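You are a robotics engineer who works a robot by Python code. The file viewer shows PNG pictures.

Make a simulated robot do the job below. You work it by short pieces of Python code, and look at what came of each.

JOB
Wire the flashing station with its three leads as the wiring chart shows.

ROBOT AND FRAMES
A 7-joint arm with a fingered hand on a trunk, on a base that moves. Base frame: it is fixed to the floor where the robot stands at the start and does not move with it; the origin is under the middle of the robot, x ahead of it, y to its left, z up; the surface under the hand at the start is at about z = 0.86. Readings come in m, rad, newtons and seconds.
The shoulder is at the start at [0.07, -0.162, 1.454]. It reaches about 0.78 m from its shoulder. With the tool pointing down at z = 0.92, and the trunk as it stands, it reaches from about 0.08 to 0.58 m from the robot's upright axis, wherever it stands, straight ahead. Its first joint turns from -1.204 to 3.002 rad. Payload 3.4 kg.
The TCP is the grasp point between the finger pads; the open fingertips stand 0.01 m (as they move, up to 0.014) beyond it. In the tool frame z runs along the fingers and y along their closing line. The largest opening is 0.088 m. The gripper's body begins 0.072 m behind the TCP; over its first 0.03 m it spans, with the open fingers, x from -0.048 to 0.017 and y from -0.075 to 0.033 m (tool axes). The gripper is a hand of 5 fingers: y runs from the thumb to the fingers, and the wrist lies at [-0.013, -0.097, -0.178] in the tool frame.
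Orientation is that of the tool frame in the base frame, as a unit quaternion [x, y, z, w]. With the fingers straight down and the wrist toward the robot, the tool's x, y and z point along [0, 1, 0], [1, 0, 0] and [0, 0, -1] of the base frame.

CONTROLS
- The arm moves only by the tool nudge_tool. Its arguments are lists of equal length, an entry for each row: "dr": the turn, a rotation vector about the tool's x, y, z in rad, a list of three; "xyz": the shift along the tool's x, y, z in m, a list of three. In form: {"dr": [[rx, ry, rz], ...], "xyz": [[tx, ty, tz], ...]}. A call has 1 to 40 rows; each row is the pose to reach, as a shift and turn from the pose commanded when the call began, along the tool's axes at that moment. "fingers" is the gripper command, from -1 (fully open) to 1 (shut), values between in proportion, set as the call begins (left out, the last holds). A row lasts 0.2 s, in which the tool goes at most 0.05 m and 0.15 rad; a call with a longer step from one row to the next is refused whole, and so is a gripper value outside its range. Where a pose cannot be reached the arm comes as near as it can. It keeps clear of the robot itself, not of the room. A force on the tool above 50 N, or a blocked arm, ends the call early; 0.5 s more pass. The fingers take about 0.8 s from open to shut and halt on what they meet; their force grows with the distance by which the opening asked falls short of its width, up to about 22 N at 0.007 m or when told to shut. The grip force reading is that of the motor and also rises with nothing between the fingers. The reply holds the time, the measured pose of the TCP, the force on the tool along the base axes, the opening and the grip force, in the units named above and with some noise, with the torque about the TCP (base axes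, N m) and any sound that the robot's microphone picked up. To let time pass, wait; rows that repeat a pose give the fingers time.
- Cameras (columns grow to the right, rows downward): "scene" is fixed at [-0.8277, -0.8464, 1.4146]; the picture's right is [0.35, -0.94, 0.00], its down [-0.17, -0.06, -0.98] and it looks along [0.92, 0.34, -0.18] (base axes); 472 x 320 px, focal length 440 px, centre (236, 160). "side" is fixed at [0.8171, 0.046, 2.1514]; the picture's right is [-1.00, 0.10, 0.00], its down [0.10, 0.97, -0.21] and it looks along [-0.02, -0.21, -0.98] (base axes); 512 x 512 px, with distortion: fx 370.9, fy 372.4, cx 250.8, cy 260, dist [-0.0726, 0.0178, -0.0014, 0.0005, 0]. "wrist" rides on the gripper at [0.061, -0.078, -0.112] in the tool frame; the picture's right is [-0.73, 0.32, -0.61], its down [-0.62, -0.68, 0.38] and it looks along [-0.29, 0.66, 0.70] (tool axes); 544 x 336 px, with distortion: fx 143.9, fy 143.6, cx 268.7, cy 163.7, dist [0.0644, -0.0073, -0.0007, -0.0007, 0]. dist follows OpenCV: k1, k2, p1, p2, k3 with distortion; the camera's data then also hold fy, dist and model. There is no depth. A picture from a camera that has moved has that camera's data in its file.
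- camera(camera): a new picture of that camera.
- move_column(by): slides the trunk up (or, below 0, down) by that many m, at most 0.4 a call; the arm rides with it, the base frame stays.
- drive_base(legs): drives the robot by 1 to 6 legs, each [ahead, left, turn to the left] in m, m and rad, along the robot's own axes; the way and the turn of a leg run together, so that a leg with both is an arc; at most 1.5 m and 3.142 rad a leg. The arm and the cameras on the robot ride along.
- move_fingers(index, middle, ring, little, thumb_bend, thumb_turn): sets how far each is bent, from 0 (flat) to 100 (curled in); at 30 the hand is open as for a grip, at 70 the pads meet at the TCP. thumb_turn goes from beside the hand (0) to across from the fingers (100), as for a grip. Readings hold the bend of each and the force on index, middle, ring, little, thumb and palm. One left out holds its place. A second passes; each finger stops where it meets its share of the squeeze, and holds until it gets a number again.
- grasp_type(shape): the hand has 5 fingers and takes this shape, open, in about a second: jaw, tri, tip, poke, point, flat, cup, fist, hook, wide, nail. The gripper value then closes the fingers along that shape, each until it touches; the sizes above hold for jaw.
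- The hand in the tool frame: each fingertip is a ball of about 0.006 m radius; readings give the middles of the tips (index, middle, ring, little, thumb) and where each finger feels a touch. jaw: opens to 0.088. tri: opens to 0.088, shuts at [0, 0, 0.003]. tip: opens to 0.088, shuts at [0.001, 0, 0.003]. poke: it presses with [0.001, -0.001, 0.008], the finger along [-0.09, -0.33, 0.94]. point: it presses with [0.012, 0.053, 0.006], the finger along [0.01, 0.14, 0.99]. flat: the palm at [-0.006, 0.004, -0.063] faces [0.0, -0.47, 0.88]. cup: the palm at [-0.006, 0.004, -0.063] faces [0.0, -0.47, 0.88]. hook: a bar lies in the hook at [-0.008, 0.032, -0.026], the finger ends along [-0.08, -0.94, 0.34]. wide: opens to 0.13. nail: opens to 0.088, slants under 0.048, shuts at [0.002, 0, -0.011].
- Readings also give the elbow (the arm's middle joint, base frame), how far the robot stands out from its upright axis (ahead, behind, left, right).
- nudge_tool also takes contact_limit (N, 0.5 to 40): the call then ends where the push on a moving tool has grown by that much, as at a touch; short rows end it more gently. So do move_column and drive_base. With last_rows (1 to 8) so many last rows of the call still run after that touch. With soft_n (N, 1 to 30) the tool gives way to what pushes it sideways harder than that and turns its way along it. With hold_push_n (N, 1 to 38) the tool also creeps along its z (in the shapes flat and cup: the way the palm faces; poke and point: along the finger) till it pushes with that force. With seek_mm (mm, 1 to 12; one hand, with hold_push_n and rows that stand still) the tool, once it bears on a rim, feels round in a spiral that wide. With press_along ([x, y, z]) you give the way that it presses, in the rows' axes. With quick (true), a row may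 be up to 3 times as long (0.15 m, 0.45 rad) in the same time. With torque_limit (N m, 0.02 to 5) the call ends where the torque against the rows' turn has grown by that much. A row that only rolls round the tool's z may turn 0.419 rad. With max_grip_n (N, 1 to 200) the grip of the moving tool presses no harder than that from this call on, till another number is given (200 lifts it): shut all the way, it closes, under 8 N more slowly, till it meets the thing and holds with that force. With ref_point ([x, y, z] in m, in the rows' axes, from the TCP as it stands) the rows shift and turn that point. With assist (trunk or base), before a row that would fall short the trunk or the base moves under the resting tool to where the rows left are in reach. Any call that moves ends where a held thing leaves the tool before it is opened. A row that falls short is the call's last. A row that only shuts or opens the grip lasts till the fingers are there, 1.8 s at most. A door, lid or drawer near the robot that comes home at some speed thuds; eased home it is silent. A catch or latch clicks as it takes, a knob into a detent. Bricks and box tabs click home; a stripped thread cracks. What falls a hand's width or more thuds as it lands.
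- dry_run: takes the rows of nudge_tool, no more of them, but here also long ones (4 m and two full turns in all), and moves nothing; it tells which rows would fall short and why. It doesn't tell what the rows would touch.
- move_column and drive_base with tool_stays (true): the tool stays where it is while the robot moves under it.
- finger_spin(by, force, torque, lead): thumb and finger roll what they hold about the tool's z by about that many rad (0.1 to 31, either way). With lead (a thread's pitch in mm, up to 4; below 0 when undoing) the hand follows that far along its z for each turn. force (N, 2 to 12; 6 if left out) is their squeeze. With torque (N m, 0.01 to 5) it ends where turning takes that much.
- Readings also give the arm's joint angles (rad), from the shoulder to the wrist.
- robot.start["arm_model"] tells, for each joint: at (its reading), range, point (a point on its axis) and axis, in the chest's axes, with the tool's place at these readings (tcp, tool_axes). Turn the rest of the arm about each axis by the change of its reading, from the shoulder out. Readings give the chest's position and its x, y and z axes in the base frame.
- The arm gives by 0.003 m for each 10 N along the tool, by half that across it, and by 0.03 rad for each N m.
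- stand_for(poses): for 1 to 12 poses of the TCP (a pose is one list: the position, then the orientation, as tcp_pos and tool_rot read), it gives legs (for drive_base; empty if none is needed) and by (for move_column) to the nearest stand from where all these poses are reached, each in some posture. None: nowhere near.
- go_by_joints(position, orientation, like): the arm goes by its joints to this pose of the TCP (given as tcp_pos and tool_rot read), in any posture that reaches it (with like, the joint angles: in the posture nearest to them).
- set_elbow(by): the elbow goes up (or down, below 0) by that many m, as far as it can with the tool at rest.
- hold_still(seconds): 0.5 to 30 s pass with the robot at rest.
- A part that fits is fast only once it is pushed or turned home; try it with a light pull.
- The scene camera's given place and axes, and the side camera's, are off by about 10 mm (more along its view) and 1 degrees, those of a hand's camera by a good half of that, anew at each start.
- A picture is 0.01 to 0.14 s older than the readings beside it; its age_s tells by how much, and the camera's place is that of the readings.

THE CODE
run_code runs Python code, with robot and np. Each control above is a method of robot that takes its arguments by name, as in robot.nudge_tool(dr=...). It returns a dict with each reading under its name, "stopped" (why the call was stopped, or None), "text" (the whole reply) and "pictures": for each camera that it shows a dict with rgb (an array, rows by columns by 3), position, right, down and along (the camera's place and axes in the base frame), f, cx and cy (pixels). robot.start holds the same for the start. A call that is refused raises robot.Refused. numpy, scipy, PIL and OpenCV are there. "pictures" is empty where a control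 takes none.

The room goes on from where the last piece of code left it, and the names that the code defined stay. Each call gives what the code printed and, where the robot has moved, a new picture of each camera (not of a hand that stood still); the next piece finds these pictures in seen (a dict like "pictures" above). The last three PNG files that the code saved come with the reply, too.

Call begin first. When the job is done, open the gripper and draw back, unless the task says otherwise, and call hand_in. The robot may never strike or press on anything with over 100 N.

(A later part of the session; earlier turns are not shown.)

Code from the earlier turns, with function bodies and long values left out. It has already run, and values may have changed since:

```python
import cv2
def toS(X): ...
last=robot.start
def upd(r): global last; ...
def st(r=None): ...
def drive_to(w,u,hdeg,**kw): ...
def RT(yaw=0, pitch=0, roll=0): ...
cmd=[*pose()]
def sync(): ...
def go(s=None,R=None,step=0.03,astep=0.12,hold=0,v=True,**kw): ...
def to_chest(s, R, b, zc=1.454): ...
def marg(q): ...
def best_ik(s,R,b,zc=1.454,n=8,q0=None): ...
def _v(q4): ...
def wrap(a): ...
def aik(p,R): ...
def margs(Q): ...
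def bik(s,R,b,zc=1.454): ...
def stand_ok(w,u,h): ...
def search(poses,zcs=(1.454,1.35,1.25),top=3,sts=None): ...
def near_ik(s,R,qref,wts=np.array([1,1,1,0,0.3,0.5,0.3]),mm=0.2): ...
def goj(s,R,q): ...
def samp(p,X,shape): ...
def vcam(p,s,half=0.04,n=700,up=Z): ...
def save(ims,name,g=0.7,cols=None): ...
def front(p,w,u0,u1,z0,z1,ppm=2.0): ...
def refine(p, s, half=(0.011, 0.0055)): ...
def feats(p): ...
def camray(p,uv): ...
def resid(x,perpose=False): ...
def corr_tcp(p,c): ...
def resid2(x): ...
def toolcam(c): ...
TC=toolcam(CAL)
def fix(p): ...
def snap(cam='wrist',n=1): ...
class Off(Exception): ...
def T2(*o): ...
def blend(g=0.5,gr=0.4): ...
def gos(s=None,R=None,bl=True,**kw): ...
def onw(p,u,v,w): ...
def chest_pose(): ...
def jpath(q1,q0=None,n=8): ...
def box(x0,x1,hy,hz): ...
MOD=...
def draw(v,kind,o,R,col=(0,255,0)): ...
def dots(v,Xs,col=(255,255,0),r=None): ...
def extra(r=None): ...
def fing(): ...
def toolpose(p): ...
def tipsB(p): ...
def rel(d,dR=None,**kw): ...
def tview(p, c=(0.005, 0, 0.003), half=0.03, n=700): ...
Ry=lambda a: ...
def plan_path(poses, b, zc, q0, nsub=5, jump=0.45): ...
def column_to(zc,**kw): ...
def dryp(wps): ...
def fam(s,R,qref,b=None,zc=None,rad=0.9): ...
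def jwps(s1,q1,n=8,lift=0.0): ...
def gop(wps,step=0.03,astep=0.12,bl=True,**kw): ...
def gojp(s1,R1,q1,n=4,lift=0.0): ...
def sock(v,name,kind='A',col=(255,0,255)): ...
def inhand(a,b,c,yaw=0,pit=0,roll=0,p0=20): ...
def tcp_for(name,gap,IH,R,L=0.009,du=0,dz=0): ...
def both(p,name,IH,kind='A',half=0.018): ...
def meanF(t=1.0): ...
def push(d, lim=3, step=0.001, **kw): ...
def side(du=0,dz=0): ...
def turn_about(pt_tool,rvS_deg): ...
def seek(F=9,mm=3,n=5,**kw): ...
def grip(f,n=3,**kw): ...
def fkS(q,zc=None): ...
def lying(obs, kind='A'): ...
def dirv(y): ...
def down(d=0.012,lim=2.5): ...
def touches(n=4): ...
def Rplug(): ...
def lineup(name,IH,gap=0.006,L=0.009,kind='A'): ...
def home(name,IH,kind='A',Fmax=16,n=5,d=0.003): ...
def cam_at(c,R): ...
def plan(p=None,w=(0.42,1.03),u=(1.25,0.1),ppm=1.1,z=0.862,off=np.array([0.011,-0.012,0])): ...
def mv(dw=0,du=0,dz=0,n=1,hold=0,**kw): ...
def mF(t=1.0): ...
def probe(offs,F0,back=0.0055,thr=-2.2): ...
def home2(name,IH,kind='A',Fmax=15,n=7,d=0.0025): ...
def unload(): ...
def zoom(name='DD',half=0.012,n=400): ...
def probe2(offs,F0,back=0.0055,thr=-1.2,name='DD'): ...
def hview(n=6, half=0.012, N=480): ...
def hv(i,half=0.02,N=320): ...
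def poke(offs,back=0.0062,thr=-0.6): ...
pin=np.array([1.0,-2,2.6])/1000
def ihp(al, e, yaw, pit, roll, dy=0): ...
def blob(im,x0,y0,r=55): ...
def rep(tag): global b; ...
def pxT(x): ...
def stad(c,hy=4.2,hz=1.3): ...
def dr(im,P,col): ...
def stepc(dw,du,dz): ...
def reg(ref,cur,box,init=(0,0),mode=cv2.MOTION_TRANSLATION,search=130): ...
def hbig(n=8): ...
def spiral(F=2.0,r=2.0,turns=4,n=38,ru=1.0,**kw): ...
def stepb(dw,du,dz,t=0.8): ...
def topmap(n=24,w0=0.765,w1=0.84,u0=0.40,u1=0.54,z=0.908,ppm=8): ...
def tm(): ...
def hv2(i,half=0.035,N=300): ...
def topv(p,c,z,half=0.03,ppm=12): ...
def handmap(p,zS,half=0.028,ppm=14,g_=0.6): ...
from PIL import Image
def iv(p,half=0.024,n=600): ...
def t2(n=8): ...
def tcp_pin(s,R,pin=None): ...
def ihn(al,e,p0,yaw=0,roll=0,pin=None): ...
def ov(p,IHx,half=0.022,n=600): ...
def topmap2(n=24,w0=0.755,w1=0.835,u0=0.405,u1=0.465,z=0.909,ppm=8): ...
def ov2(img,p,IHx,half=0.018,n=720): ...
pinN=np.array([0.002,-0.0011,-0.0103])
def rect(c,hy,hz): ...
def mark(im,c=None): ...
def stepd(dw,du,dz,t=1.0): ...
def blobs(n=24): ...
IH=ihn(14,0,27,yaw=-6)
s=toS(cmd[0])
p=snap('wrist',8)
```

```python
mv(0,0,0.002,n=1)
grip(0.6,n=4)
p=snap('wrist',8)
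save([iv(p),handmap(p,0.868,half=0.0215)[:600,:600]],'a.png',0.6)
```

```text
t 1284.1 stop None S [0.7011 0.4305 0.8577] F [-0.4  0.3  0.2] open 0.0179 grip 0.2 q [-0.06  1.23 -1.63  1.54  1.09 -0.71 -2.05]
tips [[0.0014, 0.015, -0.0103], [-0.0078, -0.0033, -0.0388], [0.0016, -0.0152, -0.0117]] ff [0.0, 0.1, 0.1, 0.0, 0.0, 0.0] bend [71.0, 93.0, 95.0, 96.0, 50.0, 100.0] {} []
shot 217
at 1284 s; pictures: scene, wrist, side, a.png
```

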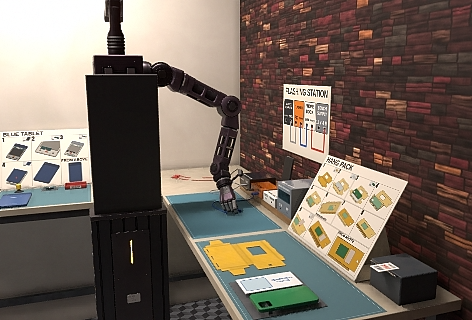

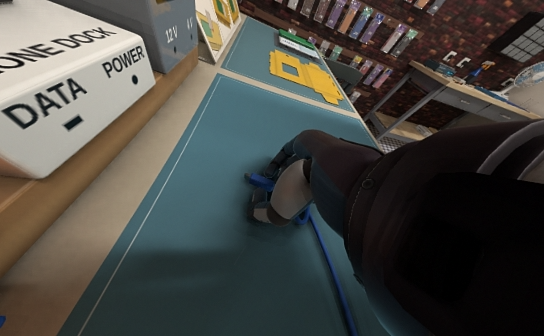

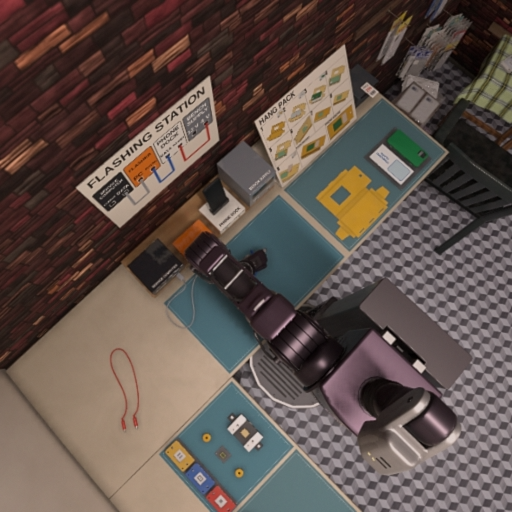

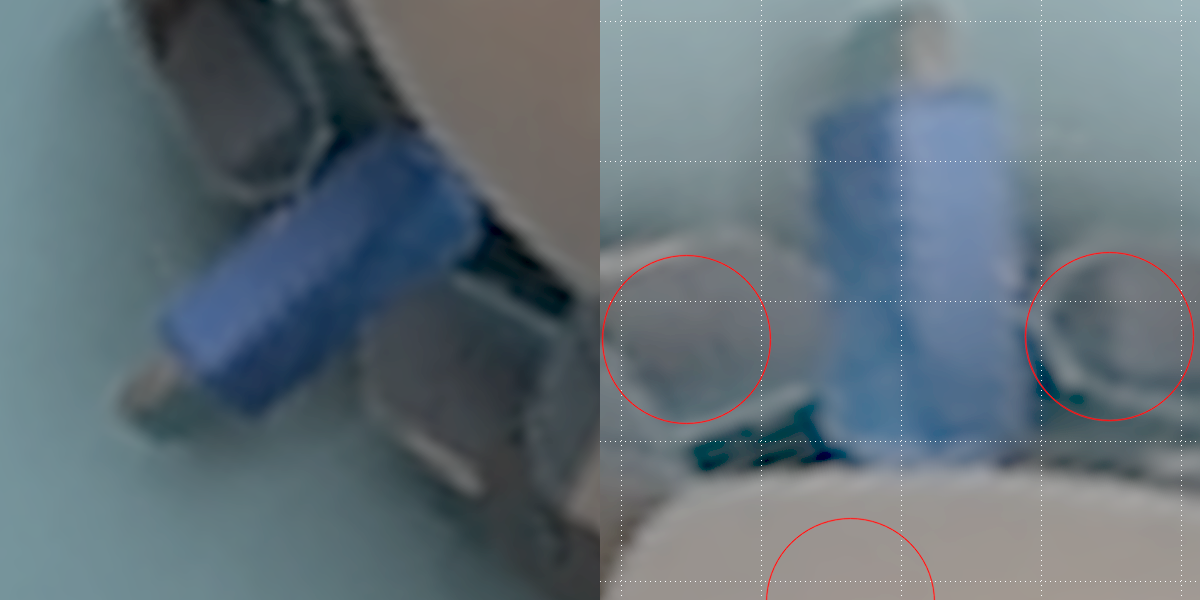

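```python
mv(0,0,0.001,n=1)
grip(0.45,n=4)
mv(0,0,0.035,n=5)
upd(robot.grasp_type(shape='tip')); sync()
grip(0.5,n=5)
p=snap('wrist',8); pA=p
save([topv(p,[0.70,0.43],0.868)],'a.png',1.0)
```

```text
t 1285.7 stop None S [0.7013 0.4303 0.8582] F [0.6 0.8 0.1] open 0.0242 grip 0.2 q [-0.06  1.23 -1.63  1.54  1.09 -0.71 -2.05]
tips [[0.0026, 0.0178, -0.0103], [-0.0078, -0.0033, -0.0388], [0.0023, -0.0191, -0.0121]] ff [0.0, 0.1, 0.0, 0.0, 0.0, 0.0] bend [70.0, 93.0, 95.0, 96.0, 50.0, 100.0] {} []
t 1290.2 stop None S [0.7025 0.4313 0.8936] F [0.1 0.1 0. ] open 0.0216 grip 0.0 q [-0.06  1.35 -1.63  1.7   1.03 -0.74 -2.  ]
tips [[0.0002, 0.0166, 0.004], [-0.0078, -0.0027, -0.0408], [0.0002, -0.0178, 0.002]] ff [0.1, 0.0, 0.0, 0.1, 0.1, 0.0] bend [59.0, 93.0, 95.0, 96.0, 60.0, 100.0] {} []
shot 218
at 1290 s; pictures: scene, wrist, side, a.png
```

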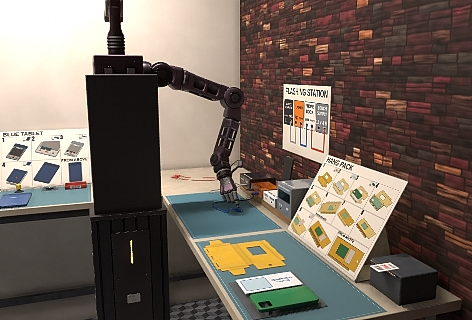

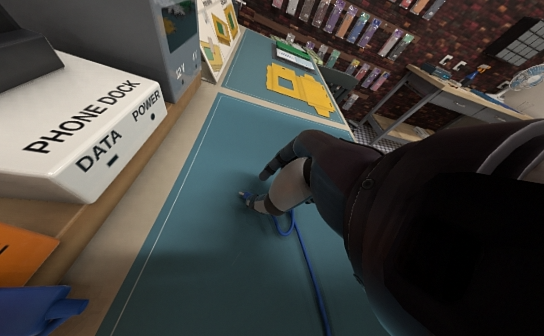

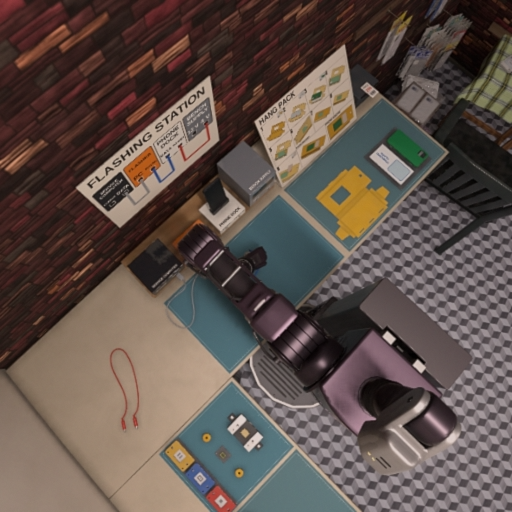

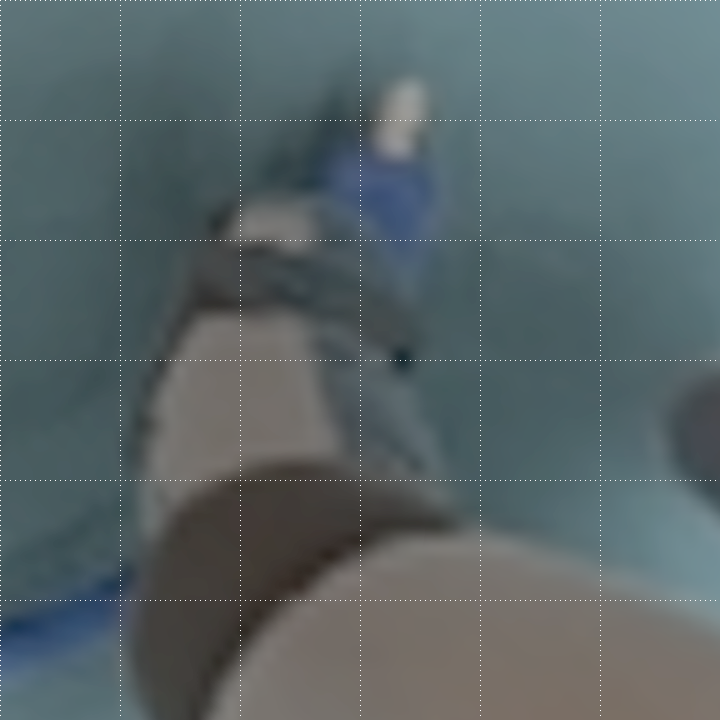

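```python
R=RT(-16,33,0); pp=np.array([0.0005,-0.0007,0.003])
tg=np.array([0.7013,0.4315,0.868])
gos(tcp_pin(tg+[0,0,0.022],R,pp),R,step=0.01,astep=0.06)
gos(tcp_pin(tg+[0,0,0.006],R,pp),R,step=0.006)
p=snap('wrist',8)
save([handmap(p,0.868,half=0.0215)[:600,:600],iv(p)],'a.png',0.8)
fing()
```

```text
t 1291.5 stop None S [0.6986 0.4319 0.8919] F [-0.1 -0.  -0.2] open 0.0216 grip 0.1 q [-0.06  1.24 -1.63  1.73  0.84 -1.   -1.71]
t 1292.6 stop None S [0.6992 0.4302 0.8773] F [0.2 0.5 0.6] open 0.0216 grip 0.1 q [-0.06  1.2  -1.63  1.66  0.85 -0.98 -1.73]
shot 219
tips [[0.0002, 0.0166, 0.004], [-0.0078, -0.0027, -0.0408], [-0.0006, -0.0177, 0.0028]] ff [0.0, 0.1, 0.1, 0.1, 0.1, 0.0] bend [59.0, 93.0, 95.0, 96.0, 60.0, 100.0] {} []
at 1293 s; pictures: scene, wrist, side, a.png
```

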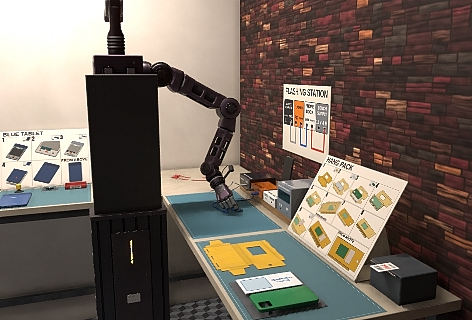

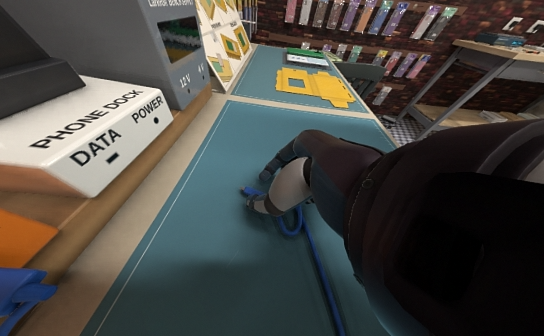

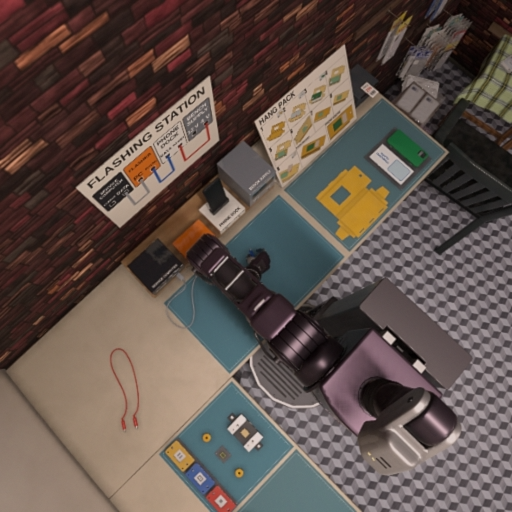

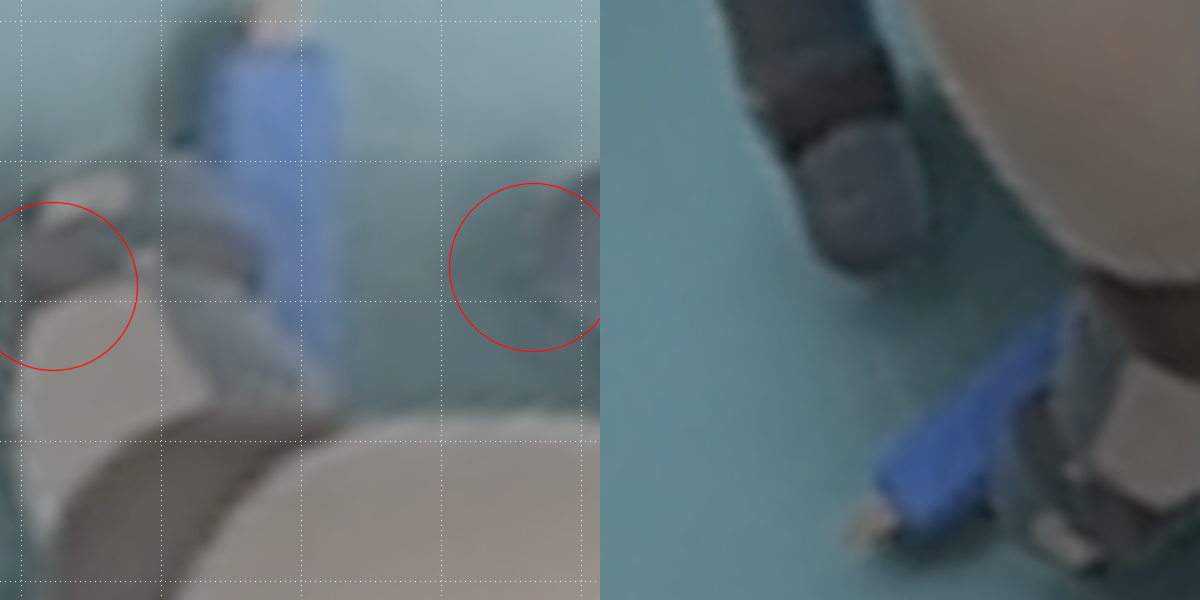

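```python
mv(0.0003,0.001,0,n=1)
down(0.010,2.0)
print(mF(0.8)); fing()
p=snap('wrist',6)
save([handmap(p,0.868,half=0.0215)[:600,:600],iv(p)],'a.png',0.8)
```

```text
t 1295.4 stop stopped in row 7: the force on the tool changed by as much as was asked; the commanded pose now lies on the row's line, as far along as the tool got S [0.6987 0.4316 0.8709] F [-0.6 -0.1  0.1] open 0.0208 grip 0.1 q [-0.05  1.18 -1.62  1.62  0.86 -0.98 -1.75]
[-0.0386  0.11   -0.28  ]
tips [[0.0002, 0.0166, 0.004], [-0.0078, -0.0027, -0.0408], [-0.0002, -0.0174, 0.0022]] ff [0.2, 0.0, 0.0, 0.0, 0.0, 0.1] bend [59.0, 93.0, 95.0, 96.0, 60.0, 100.0] {} []
shot 220
at 1296 s; pictures: scene, wrist, side, a.png
```

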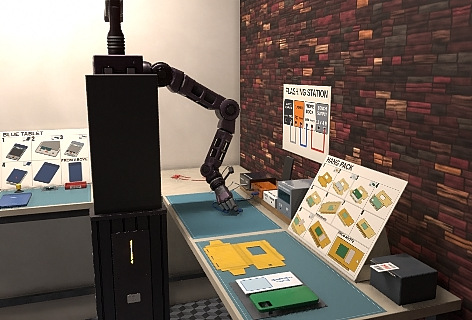

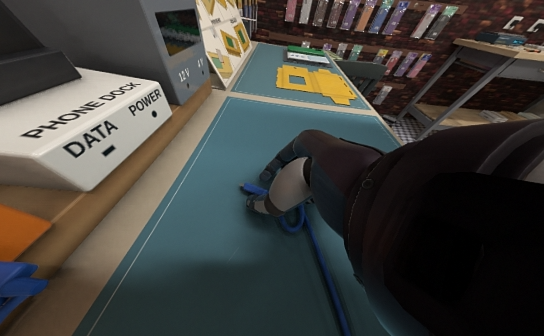

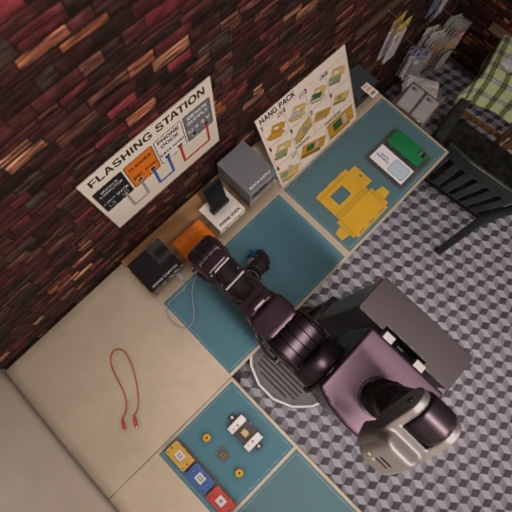

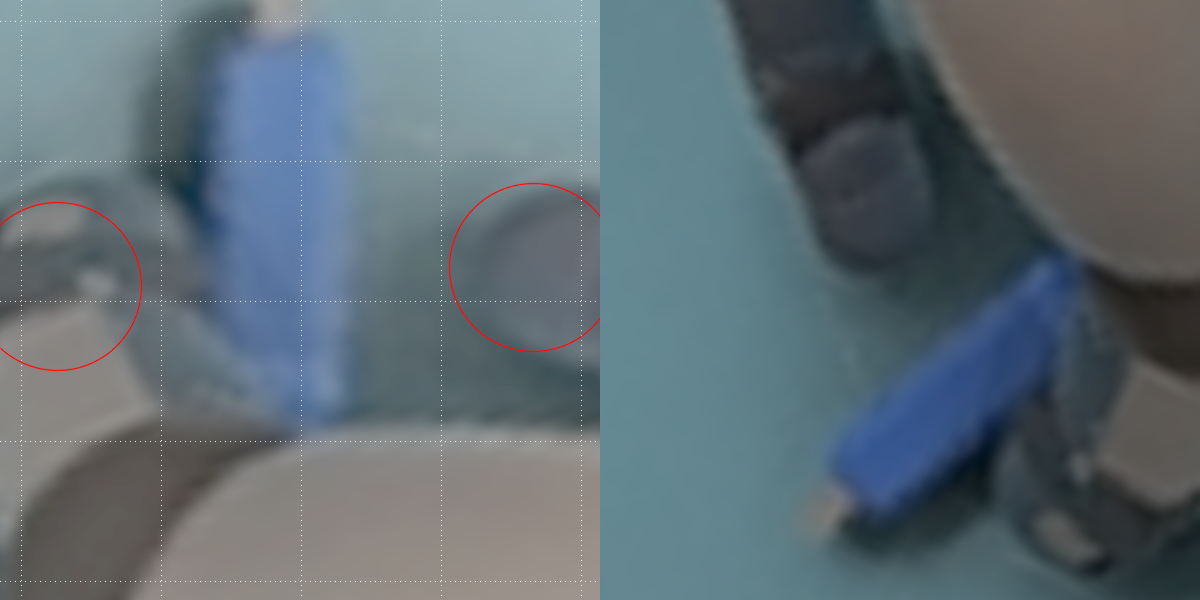

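```python
mv(0.0014,-0.0004,0.0,n=1)
grip(1.0,n=4,max_grip_n=6)
upd(robot.hold_still(seconds=1.0)); fing()
p=snap('wrist',6)
save([handmap(p,0.868,half=0.0215)[:600,:600],iv(p)],'a.png',0.8)
```

```text
t 1298.2 stop None S [0.7004 0.4314 0.8702] F [0.  0.4 0.1] open 0.0021 grip 2.9 q [-0.05  1.18 -1.62  1.62  0.86 -0.97 -1.75]
tips [[0.001, 0.0068, 0.0038], [-0.0081, -0.0023, -0.0434], [0.0019, -0.0106, 0.0017]] ff [2.9, 0.0, 0.0, 0.0, 3.3, 0.0] bend [66.0, 96.0, 97.0, 98.0, 67.0, 100.0] {'touch': [[0.0012, 0.0025, 0.0038], None, None, None, [0.0001, -0.006, 0.0024]]} []
tips [[0.0014, 0.0061, 0.0036], [-0.0075, -0.0033, -0.0445], [0.0019, -0.0106, 0.0017]] ff [3.3, 0.0, 0.0, 0.0, 3.8, 0.0] bend [67.0, 97.0, 98.0, 99.0, 66.0, 100.0] {'touch': [[0.0021, 0.002, 0.0038], None, None, None, [0.0, -0.0073, 0.0029]]} []
shot 221
at 1299 s; pictures: scene, wrist, side, a.png
```

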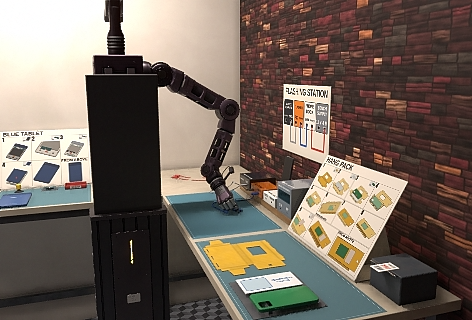

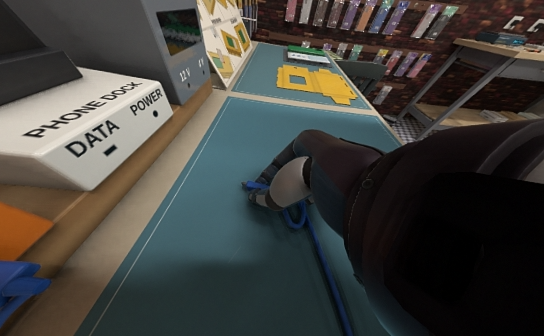

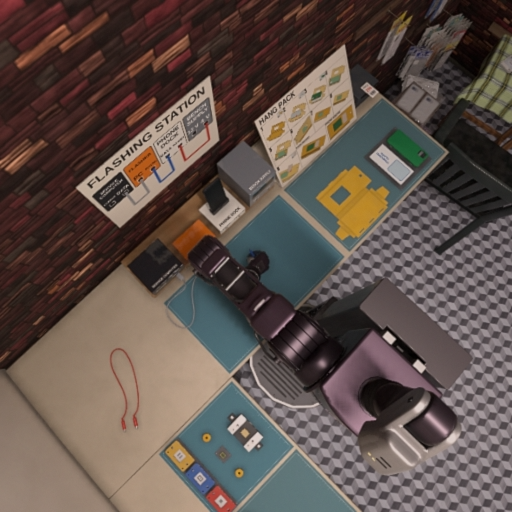

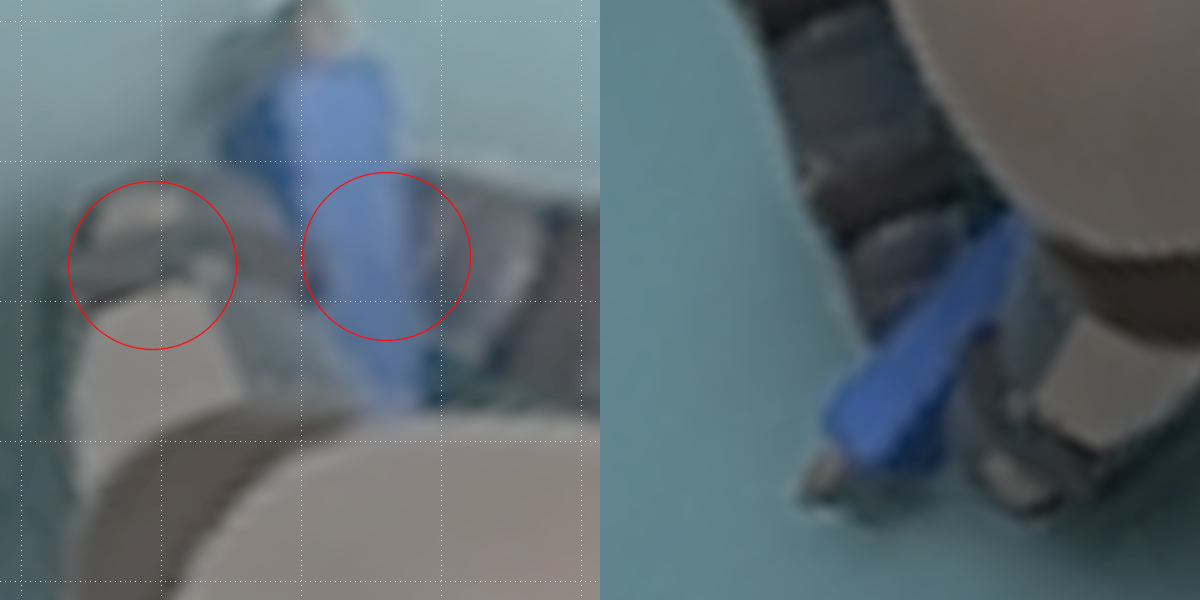

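```python
grip(1.0,n=4,max_grip_n=10)
mv(0,0,0.03,n=5)
upd(robot.hold_still(seconds=1.0)); fing()
p=snap('wrist',10)
def ovp(p,IHx,half=0.022,n=600):
    o,R=toolpose(p); v=vcam(p,toS(o+R@(pin+[0.004,0,0.004])),half,n,up=-R[:,2])
    if IHx is not None: draw(v,'C',o+R@IHx[0],R@IHx[1])
    return v['rgb']
save([ovp(p,None),ovp(p,ihn(14,0,33,yaw=-8,pin=pin)),ovp(p,ihn(14,0,40,yaw=-8,pin=pin))],'a.png',0.6)
```

```text
t 1300.0 stop None S [0.7004 0.4307 0.8695] F [ 0.8 -0.6  0.4] open 0.0043 grip 4.2 q [-0.05  1.18 -1.62  1.62  0.86 -0.97 -1.76]
tips [[0.0008, 0.0065, 0.0029], [-0.008, -0.0027, -0.0477], [0.0005, -0.0105, 0.0018]] ff [4.1, 0.1, 0.1, 0.0, 4.8, 0.1] bend [69.0, 99.0, 100.0, 100.0, 67.0, 100.0] {'touch': [[0.001, 0.0015, 0.004], None, None, None, [0.0001, -0.006, 0.0033]]} []
tips [[0.0008, 0.0065, 0.0029], [-0.008, -0.0027, -0.0477], [0.0003, -0.0097, 0.0018]] ff [4.3, 0.1, 0.0, 0.0, 4.3, 0.0] bend [69.0, 99.0, 100.0, 100.0, 67.0, 100.0] {'touch': [[0.0009, 0.0024, 0.0044], None, None, None, [0.001, -0.0063, 0.0019]]} []
shot 222
at 1302 s; pictures: scene, wrist, side, a.png
```

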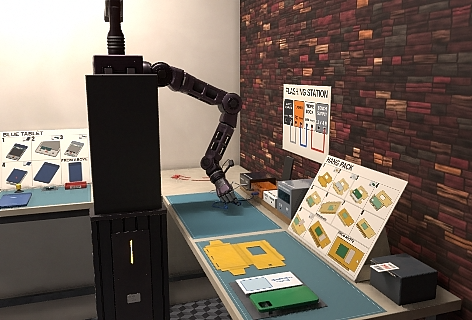

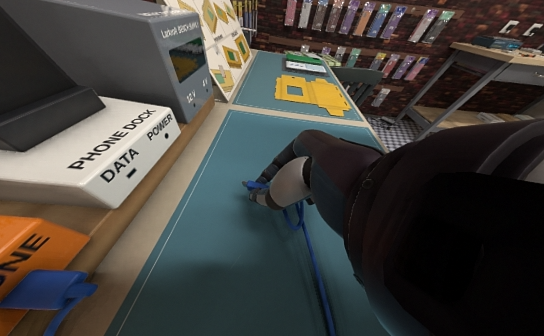

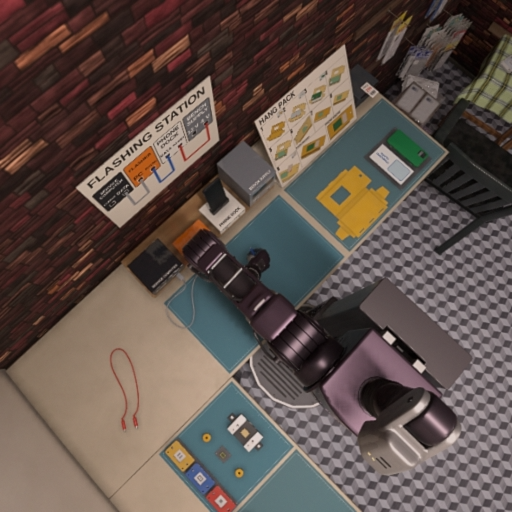

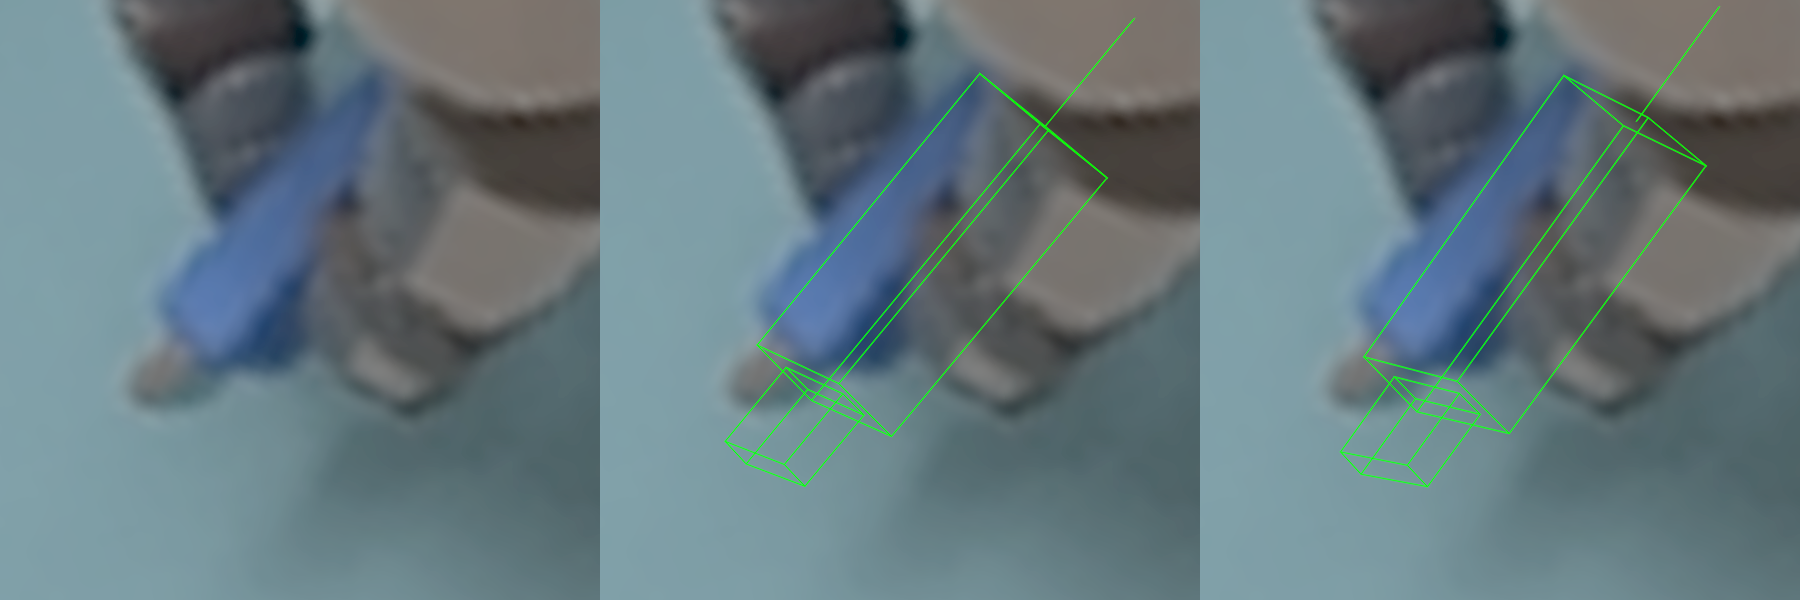

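```python
kw=dict(step=0.015,astep=0.07)
gos([0.72,0.45,0.94],RT(-8,34,8),**kw)
gos([0.76,0.50,0.965],RT(-0.7,36,35),**kw)
gos([0.76,0.50,0.96],RT(-0.7,36,64),**kw)
fing()
p=snap('wrist',6)
save([ovp(p,None),ovp(p,ihn(12,0,33,yaw=-4,pin=pin))],'a.png',0.6)
```

```text
t 1303.7 stop None S [0.7211 0.451  0.9389] F [ 0.2  0.2 -0.3] open 0.0044 grip 4.7 q [-0.1   1.4  -1.63  1.96  0.54 -1.04 -1.54]
t 1306.3 stop None S [0.7593 0.5    0.9651] F [-0.3  0.5 -0.3] open 0.0044 grip 4.8 q [-0.22  1.53 -1.66  2.02 -0.18 -0.99 -0.96]
t 1308.4 stop None S [0.7587 0.499  0.9579] F [ 0.2 -0.1 -0.6] open 0.0026 grip 4.9 q [-0.39  1.35 -1.72  1.8  -0.78 -1.28 -0.31]
tips [[0.0013, 0.0063, 0.004], [-0.008, -0.0027, -0.0477], [0.0006, -0.0111, 0.0024]] ff [4.4, 0.0, 0.0, 0.1, 4.2, 0.0] bend [68.0, 99.0, 100.0, 100.0, 66.0, 100.0] {'touch': [[0.0, 0.0014, 0.0044], None, None, None, [0.0012, -0.0062, 0.0032]]} []
shot 223
at 1308 s; pictures: scene, wrist, side, a.png
```

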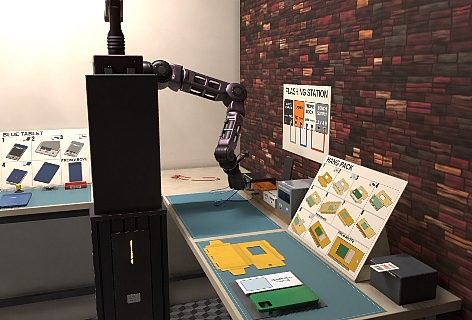

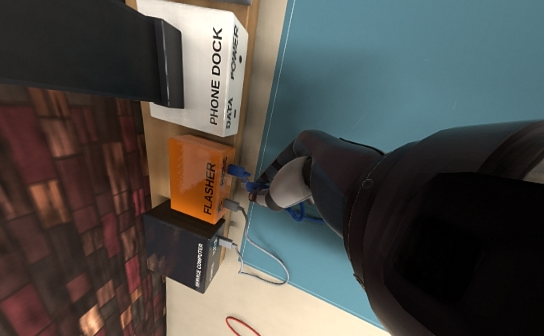

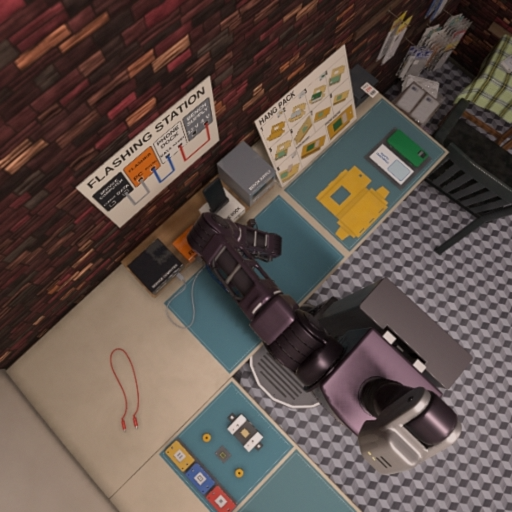

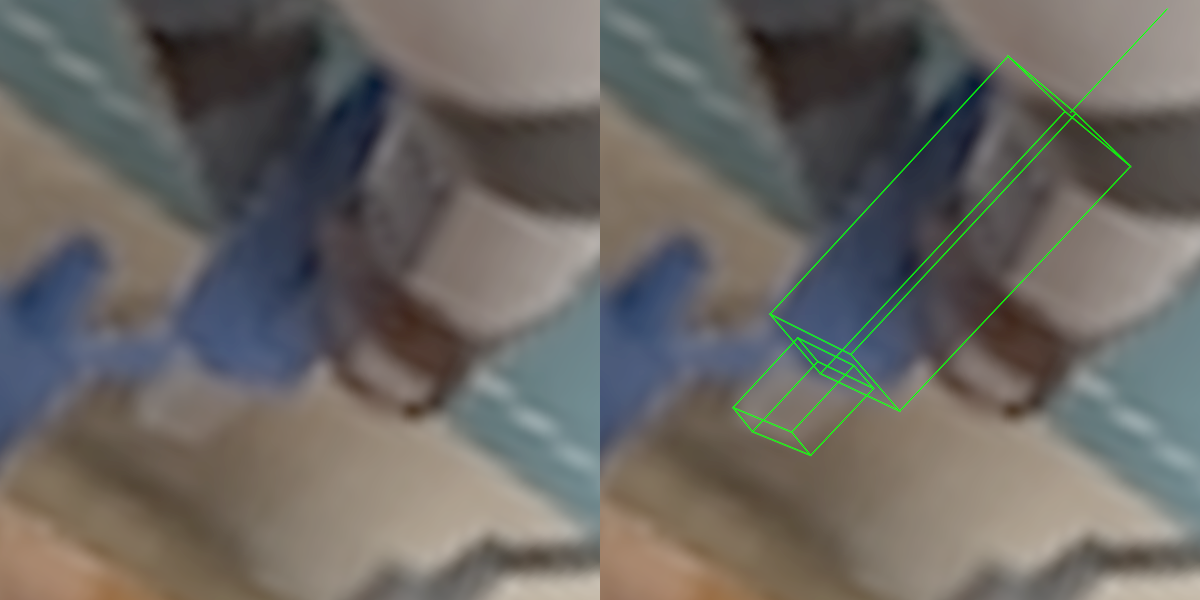

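```python
drive_to(0.30,0.421,60,tool_stays=True); sync(); st()
gos([0.765,0.47,0.945],RT(-0.7,36,90),**kw)
fing()
p=snap('wrist',6)
save([ovp(p,None),ovp(p,ihn(12,0,36,yaw=-4,pin=pin))],'a.png',0.6)
Image.fromarray(cv2.resize(p['rgb'],None,fx=2,fy=2,interpolation=cv2.INTER_CUBIC)).save('c.png')
```

```text
base [ 0.303  0.426 60.613] None
t 1315.4 stop None S [0.7597 0.5021 0.9587] F [-0.2  0.2  0.7] open 0.0026 grip 4.3 q [ 0.15  1.31 -1.38  2.08 -0.25 -1.03 -1.51]
t 1317.2 stop None S [0.7633 0.4696 0.9465] F [-0.4 -0.2 -0.4] open 0.0026 grip 5.1 q [-0.1   1.26 -1.36  1.79 -1.09 -0.98 -0.66]
tips [[0.0017, 0.0048, 0.0046], [-0.008, -0.0027, -0.0477], [0.0006, -0.0111, 0.0024]] ff [4.3, 0.0, 0.0, 0.1, 4.2, 0.0] bend [68.0, 99.0, 100.0, 100.0, 66.0, 100.0] {'touch': [[0.0005, 0.0017, 0.0039], None, None, None, [0.0011, -0.0057, 0.0026]]} []
shot 224
at 1317 s; pictures: scene, wrist, side, a.png, c.png
```

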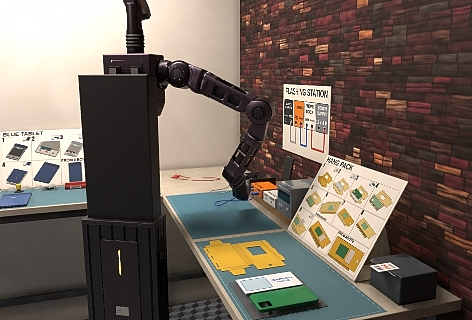

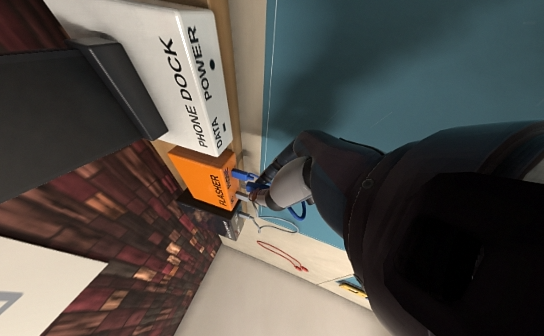

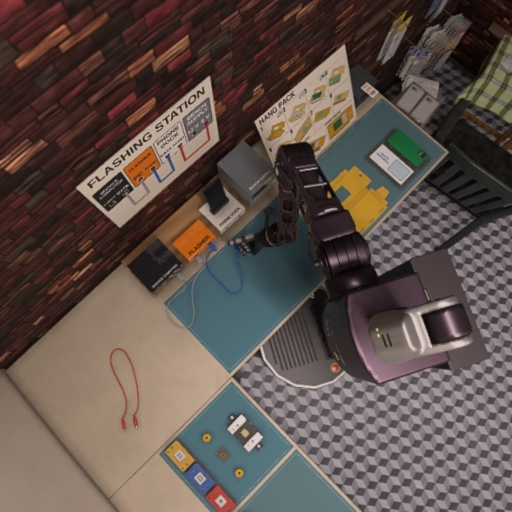

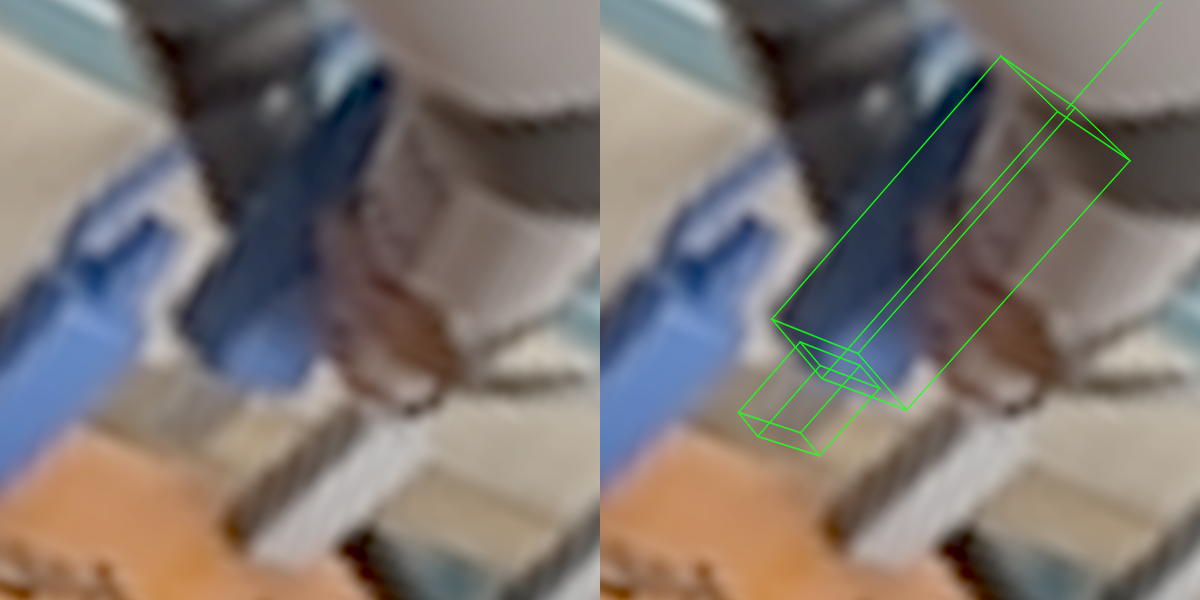

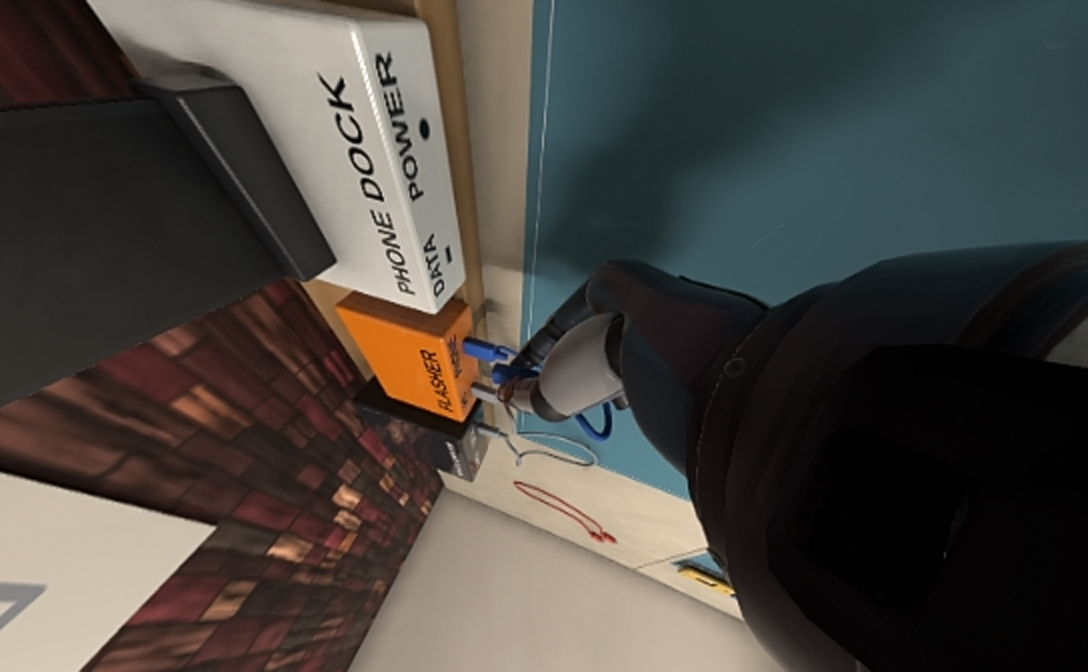

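```python
R=RT(-0.7,38,90)
gos(tcp_pin([0.785,0.470,0.93],R,pin),R,**kw)
gos(tcp_pin([0.800,0.470,0.918],R,pin),R,step=0.008)
p=snap('wrist',8)
save([vcam(p,[0.82,0.465,0.918],0.035,700),cv2.resize(topmap2(12,0.77,0.85,0.44,0.50,0.92,8),(1050,700))],'a.png',0.7)
print(np.array(last['fingertips'])[[0,4]])
```

```text
t 1318.1 stop None S [0.7829 0.4701 0.9265] F [-0.4  0.  -0.5] open 0.0026 grip 4.7 q [-0.08  1.2  -1.35  1.67 -1.09 -0.95 -0.61]
t 1319.1 stop None S [0.7981 0.4684 0.9156] F [-0.1 -0.2 -0.5] open 0.0026 grip 4.7 q [-0.07  1.18 -1.34  1.58 -1.12 -0.9  -0.55]
shot 225
[[ 0.0017  0.0048  0.0046]
 [ 0.0006 -0.0111  0.0024]]
at 1319 s; pictures: scene, wrist, side, a.png
```

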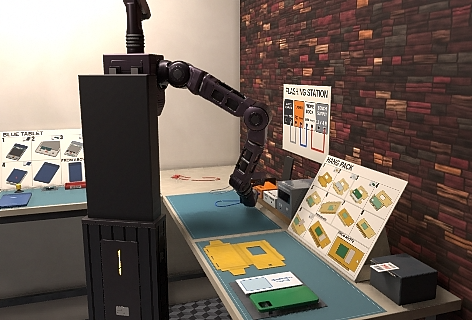

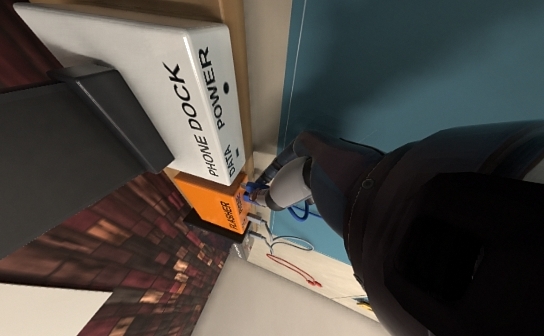

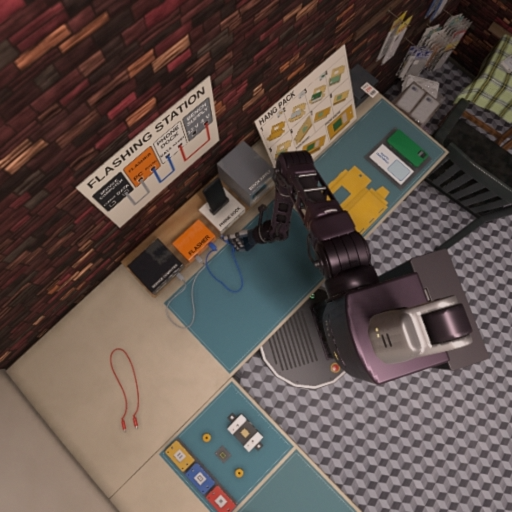

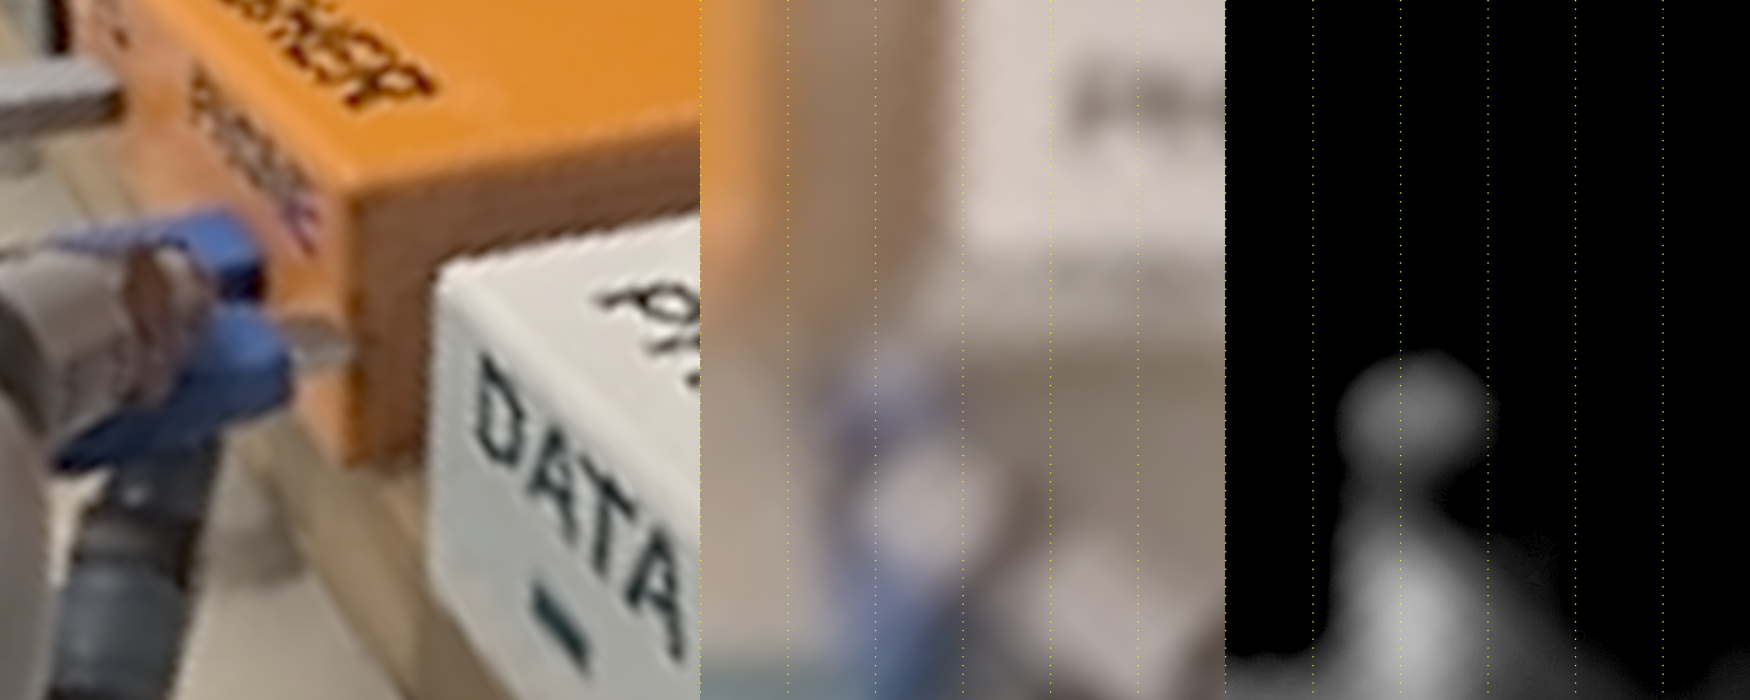

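```python
mv(0,0.002,0,n=1)
F0=mF(1.5); print(F0)
push(0.012,lim=2.0)
p=snap('wrist',8)
save([vcam(p,[0.82,0.465,0.918],0.035,700),cv2.resize(topmap2(12,0.77,0.85,0.44,0.50,0.92,8),(1050,700))],'a.png',0.7)
```

```text
[-0.0642  0.0793 -0.24  ]
push -> [0.8081 0.4692 0.9181] F [-0.1 -0.3  0.3]  []
shot 226
at 1324 s; pictures: scene, wrist, side, a.png
```

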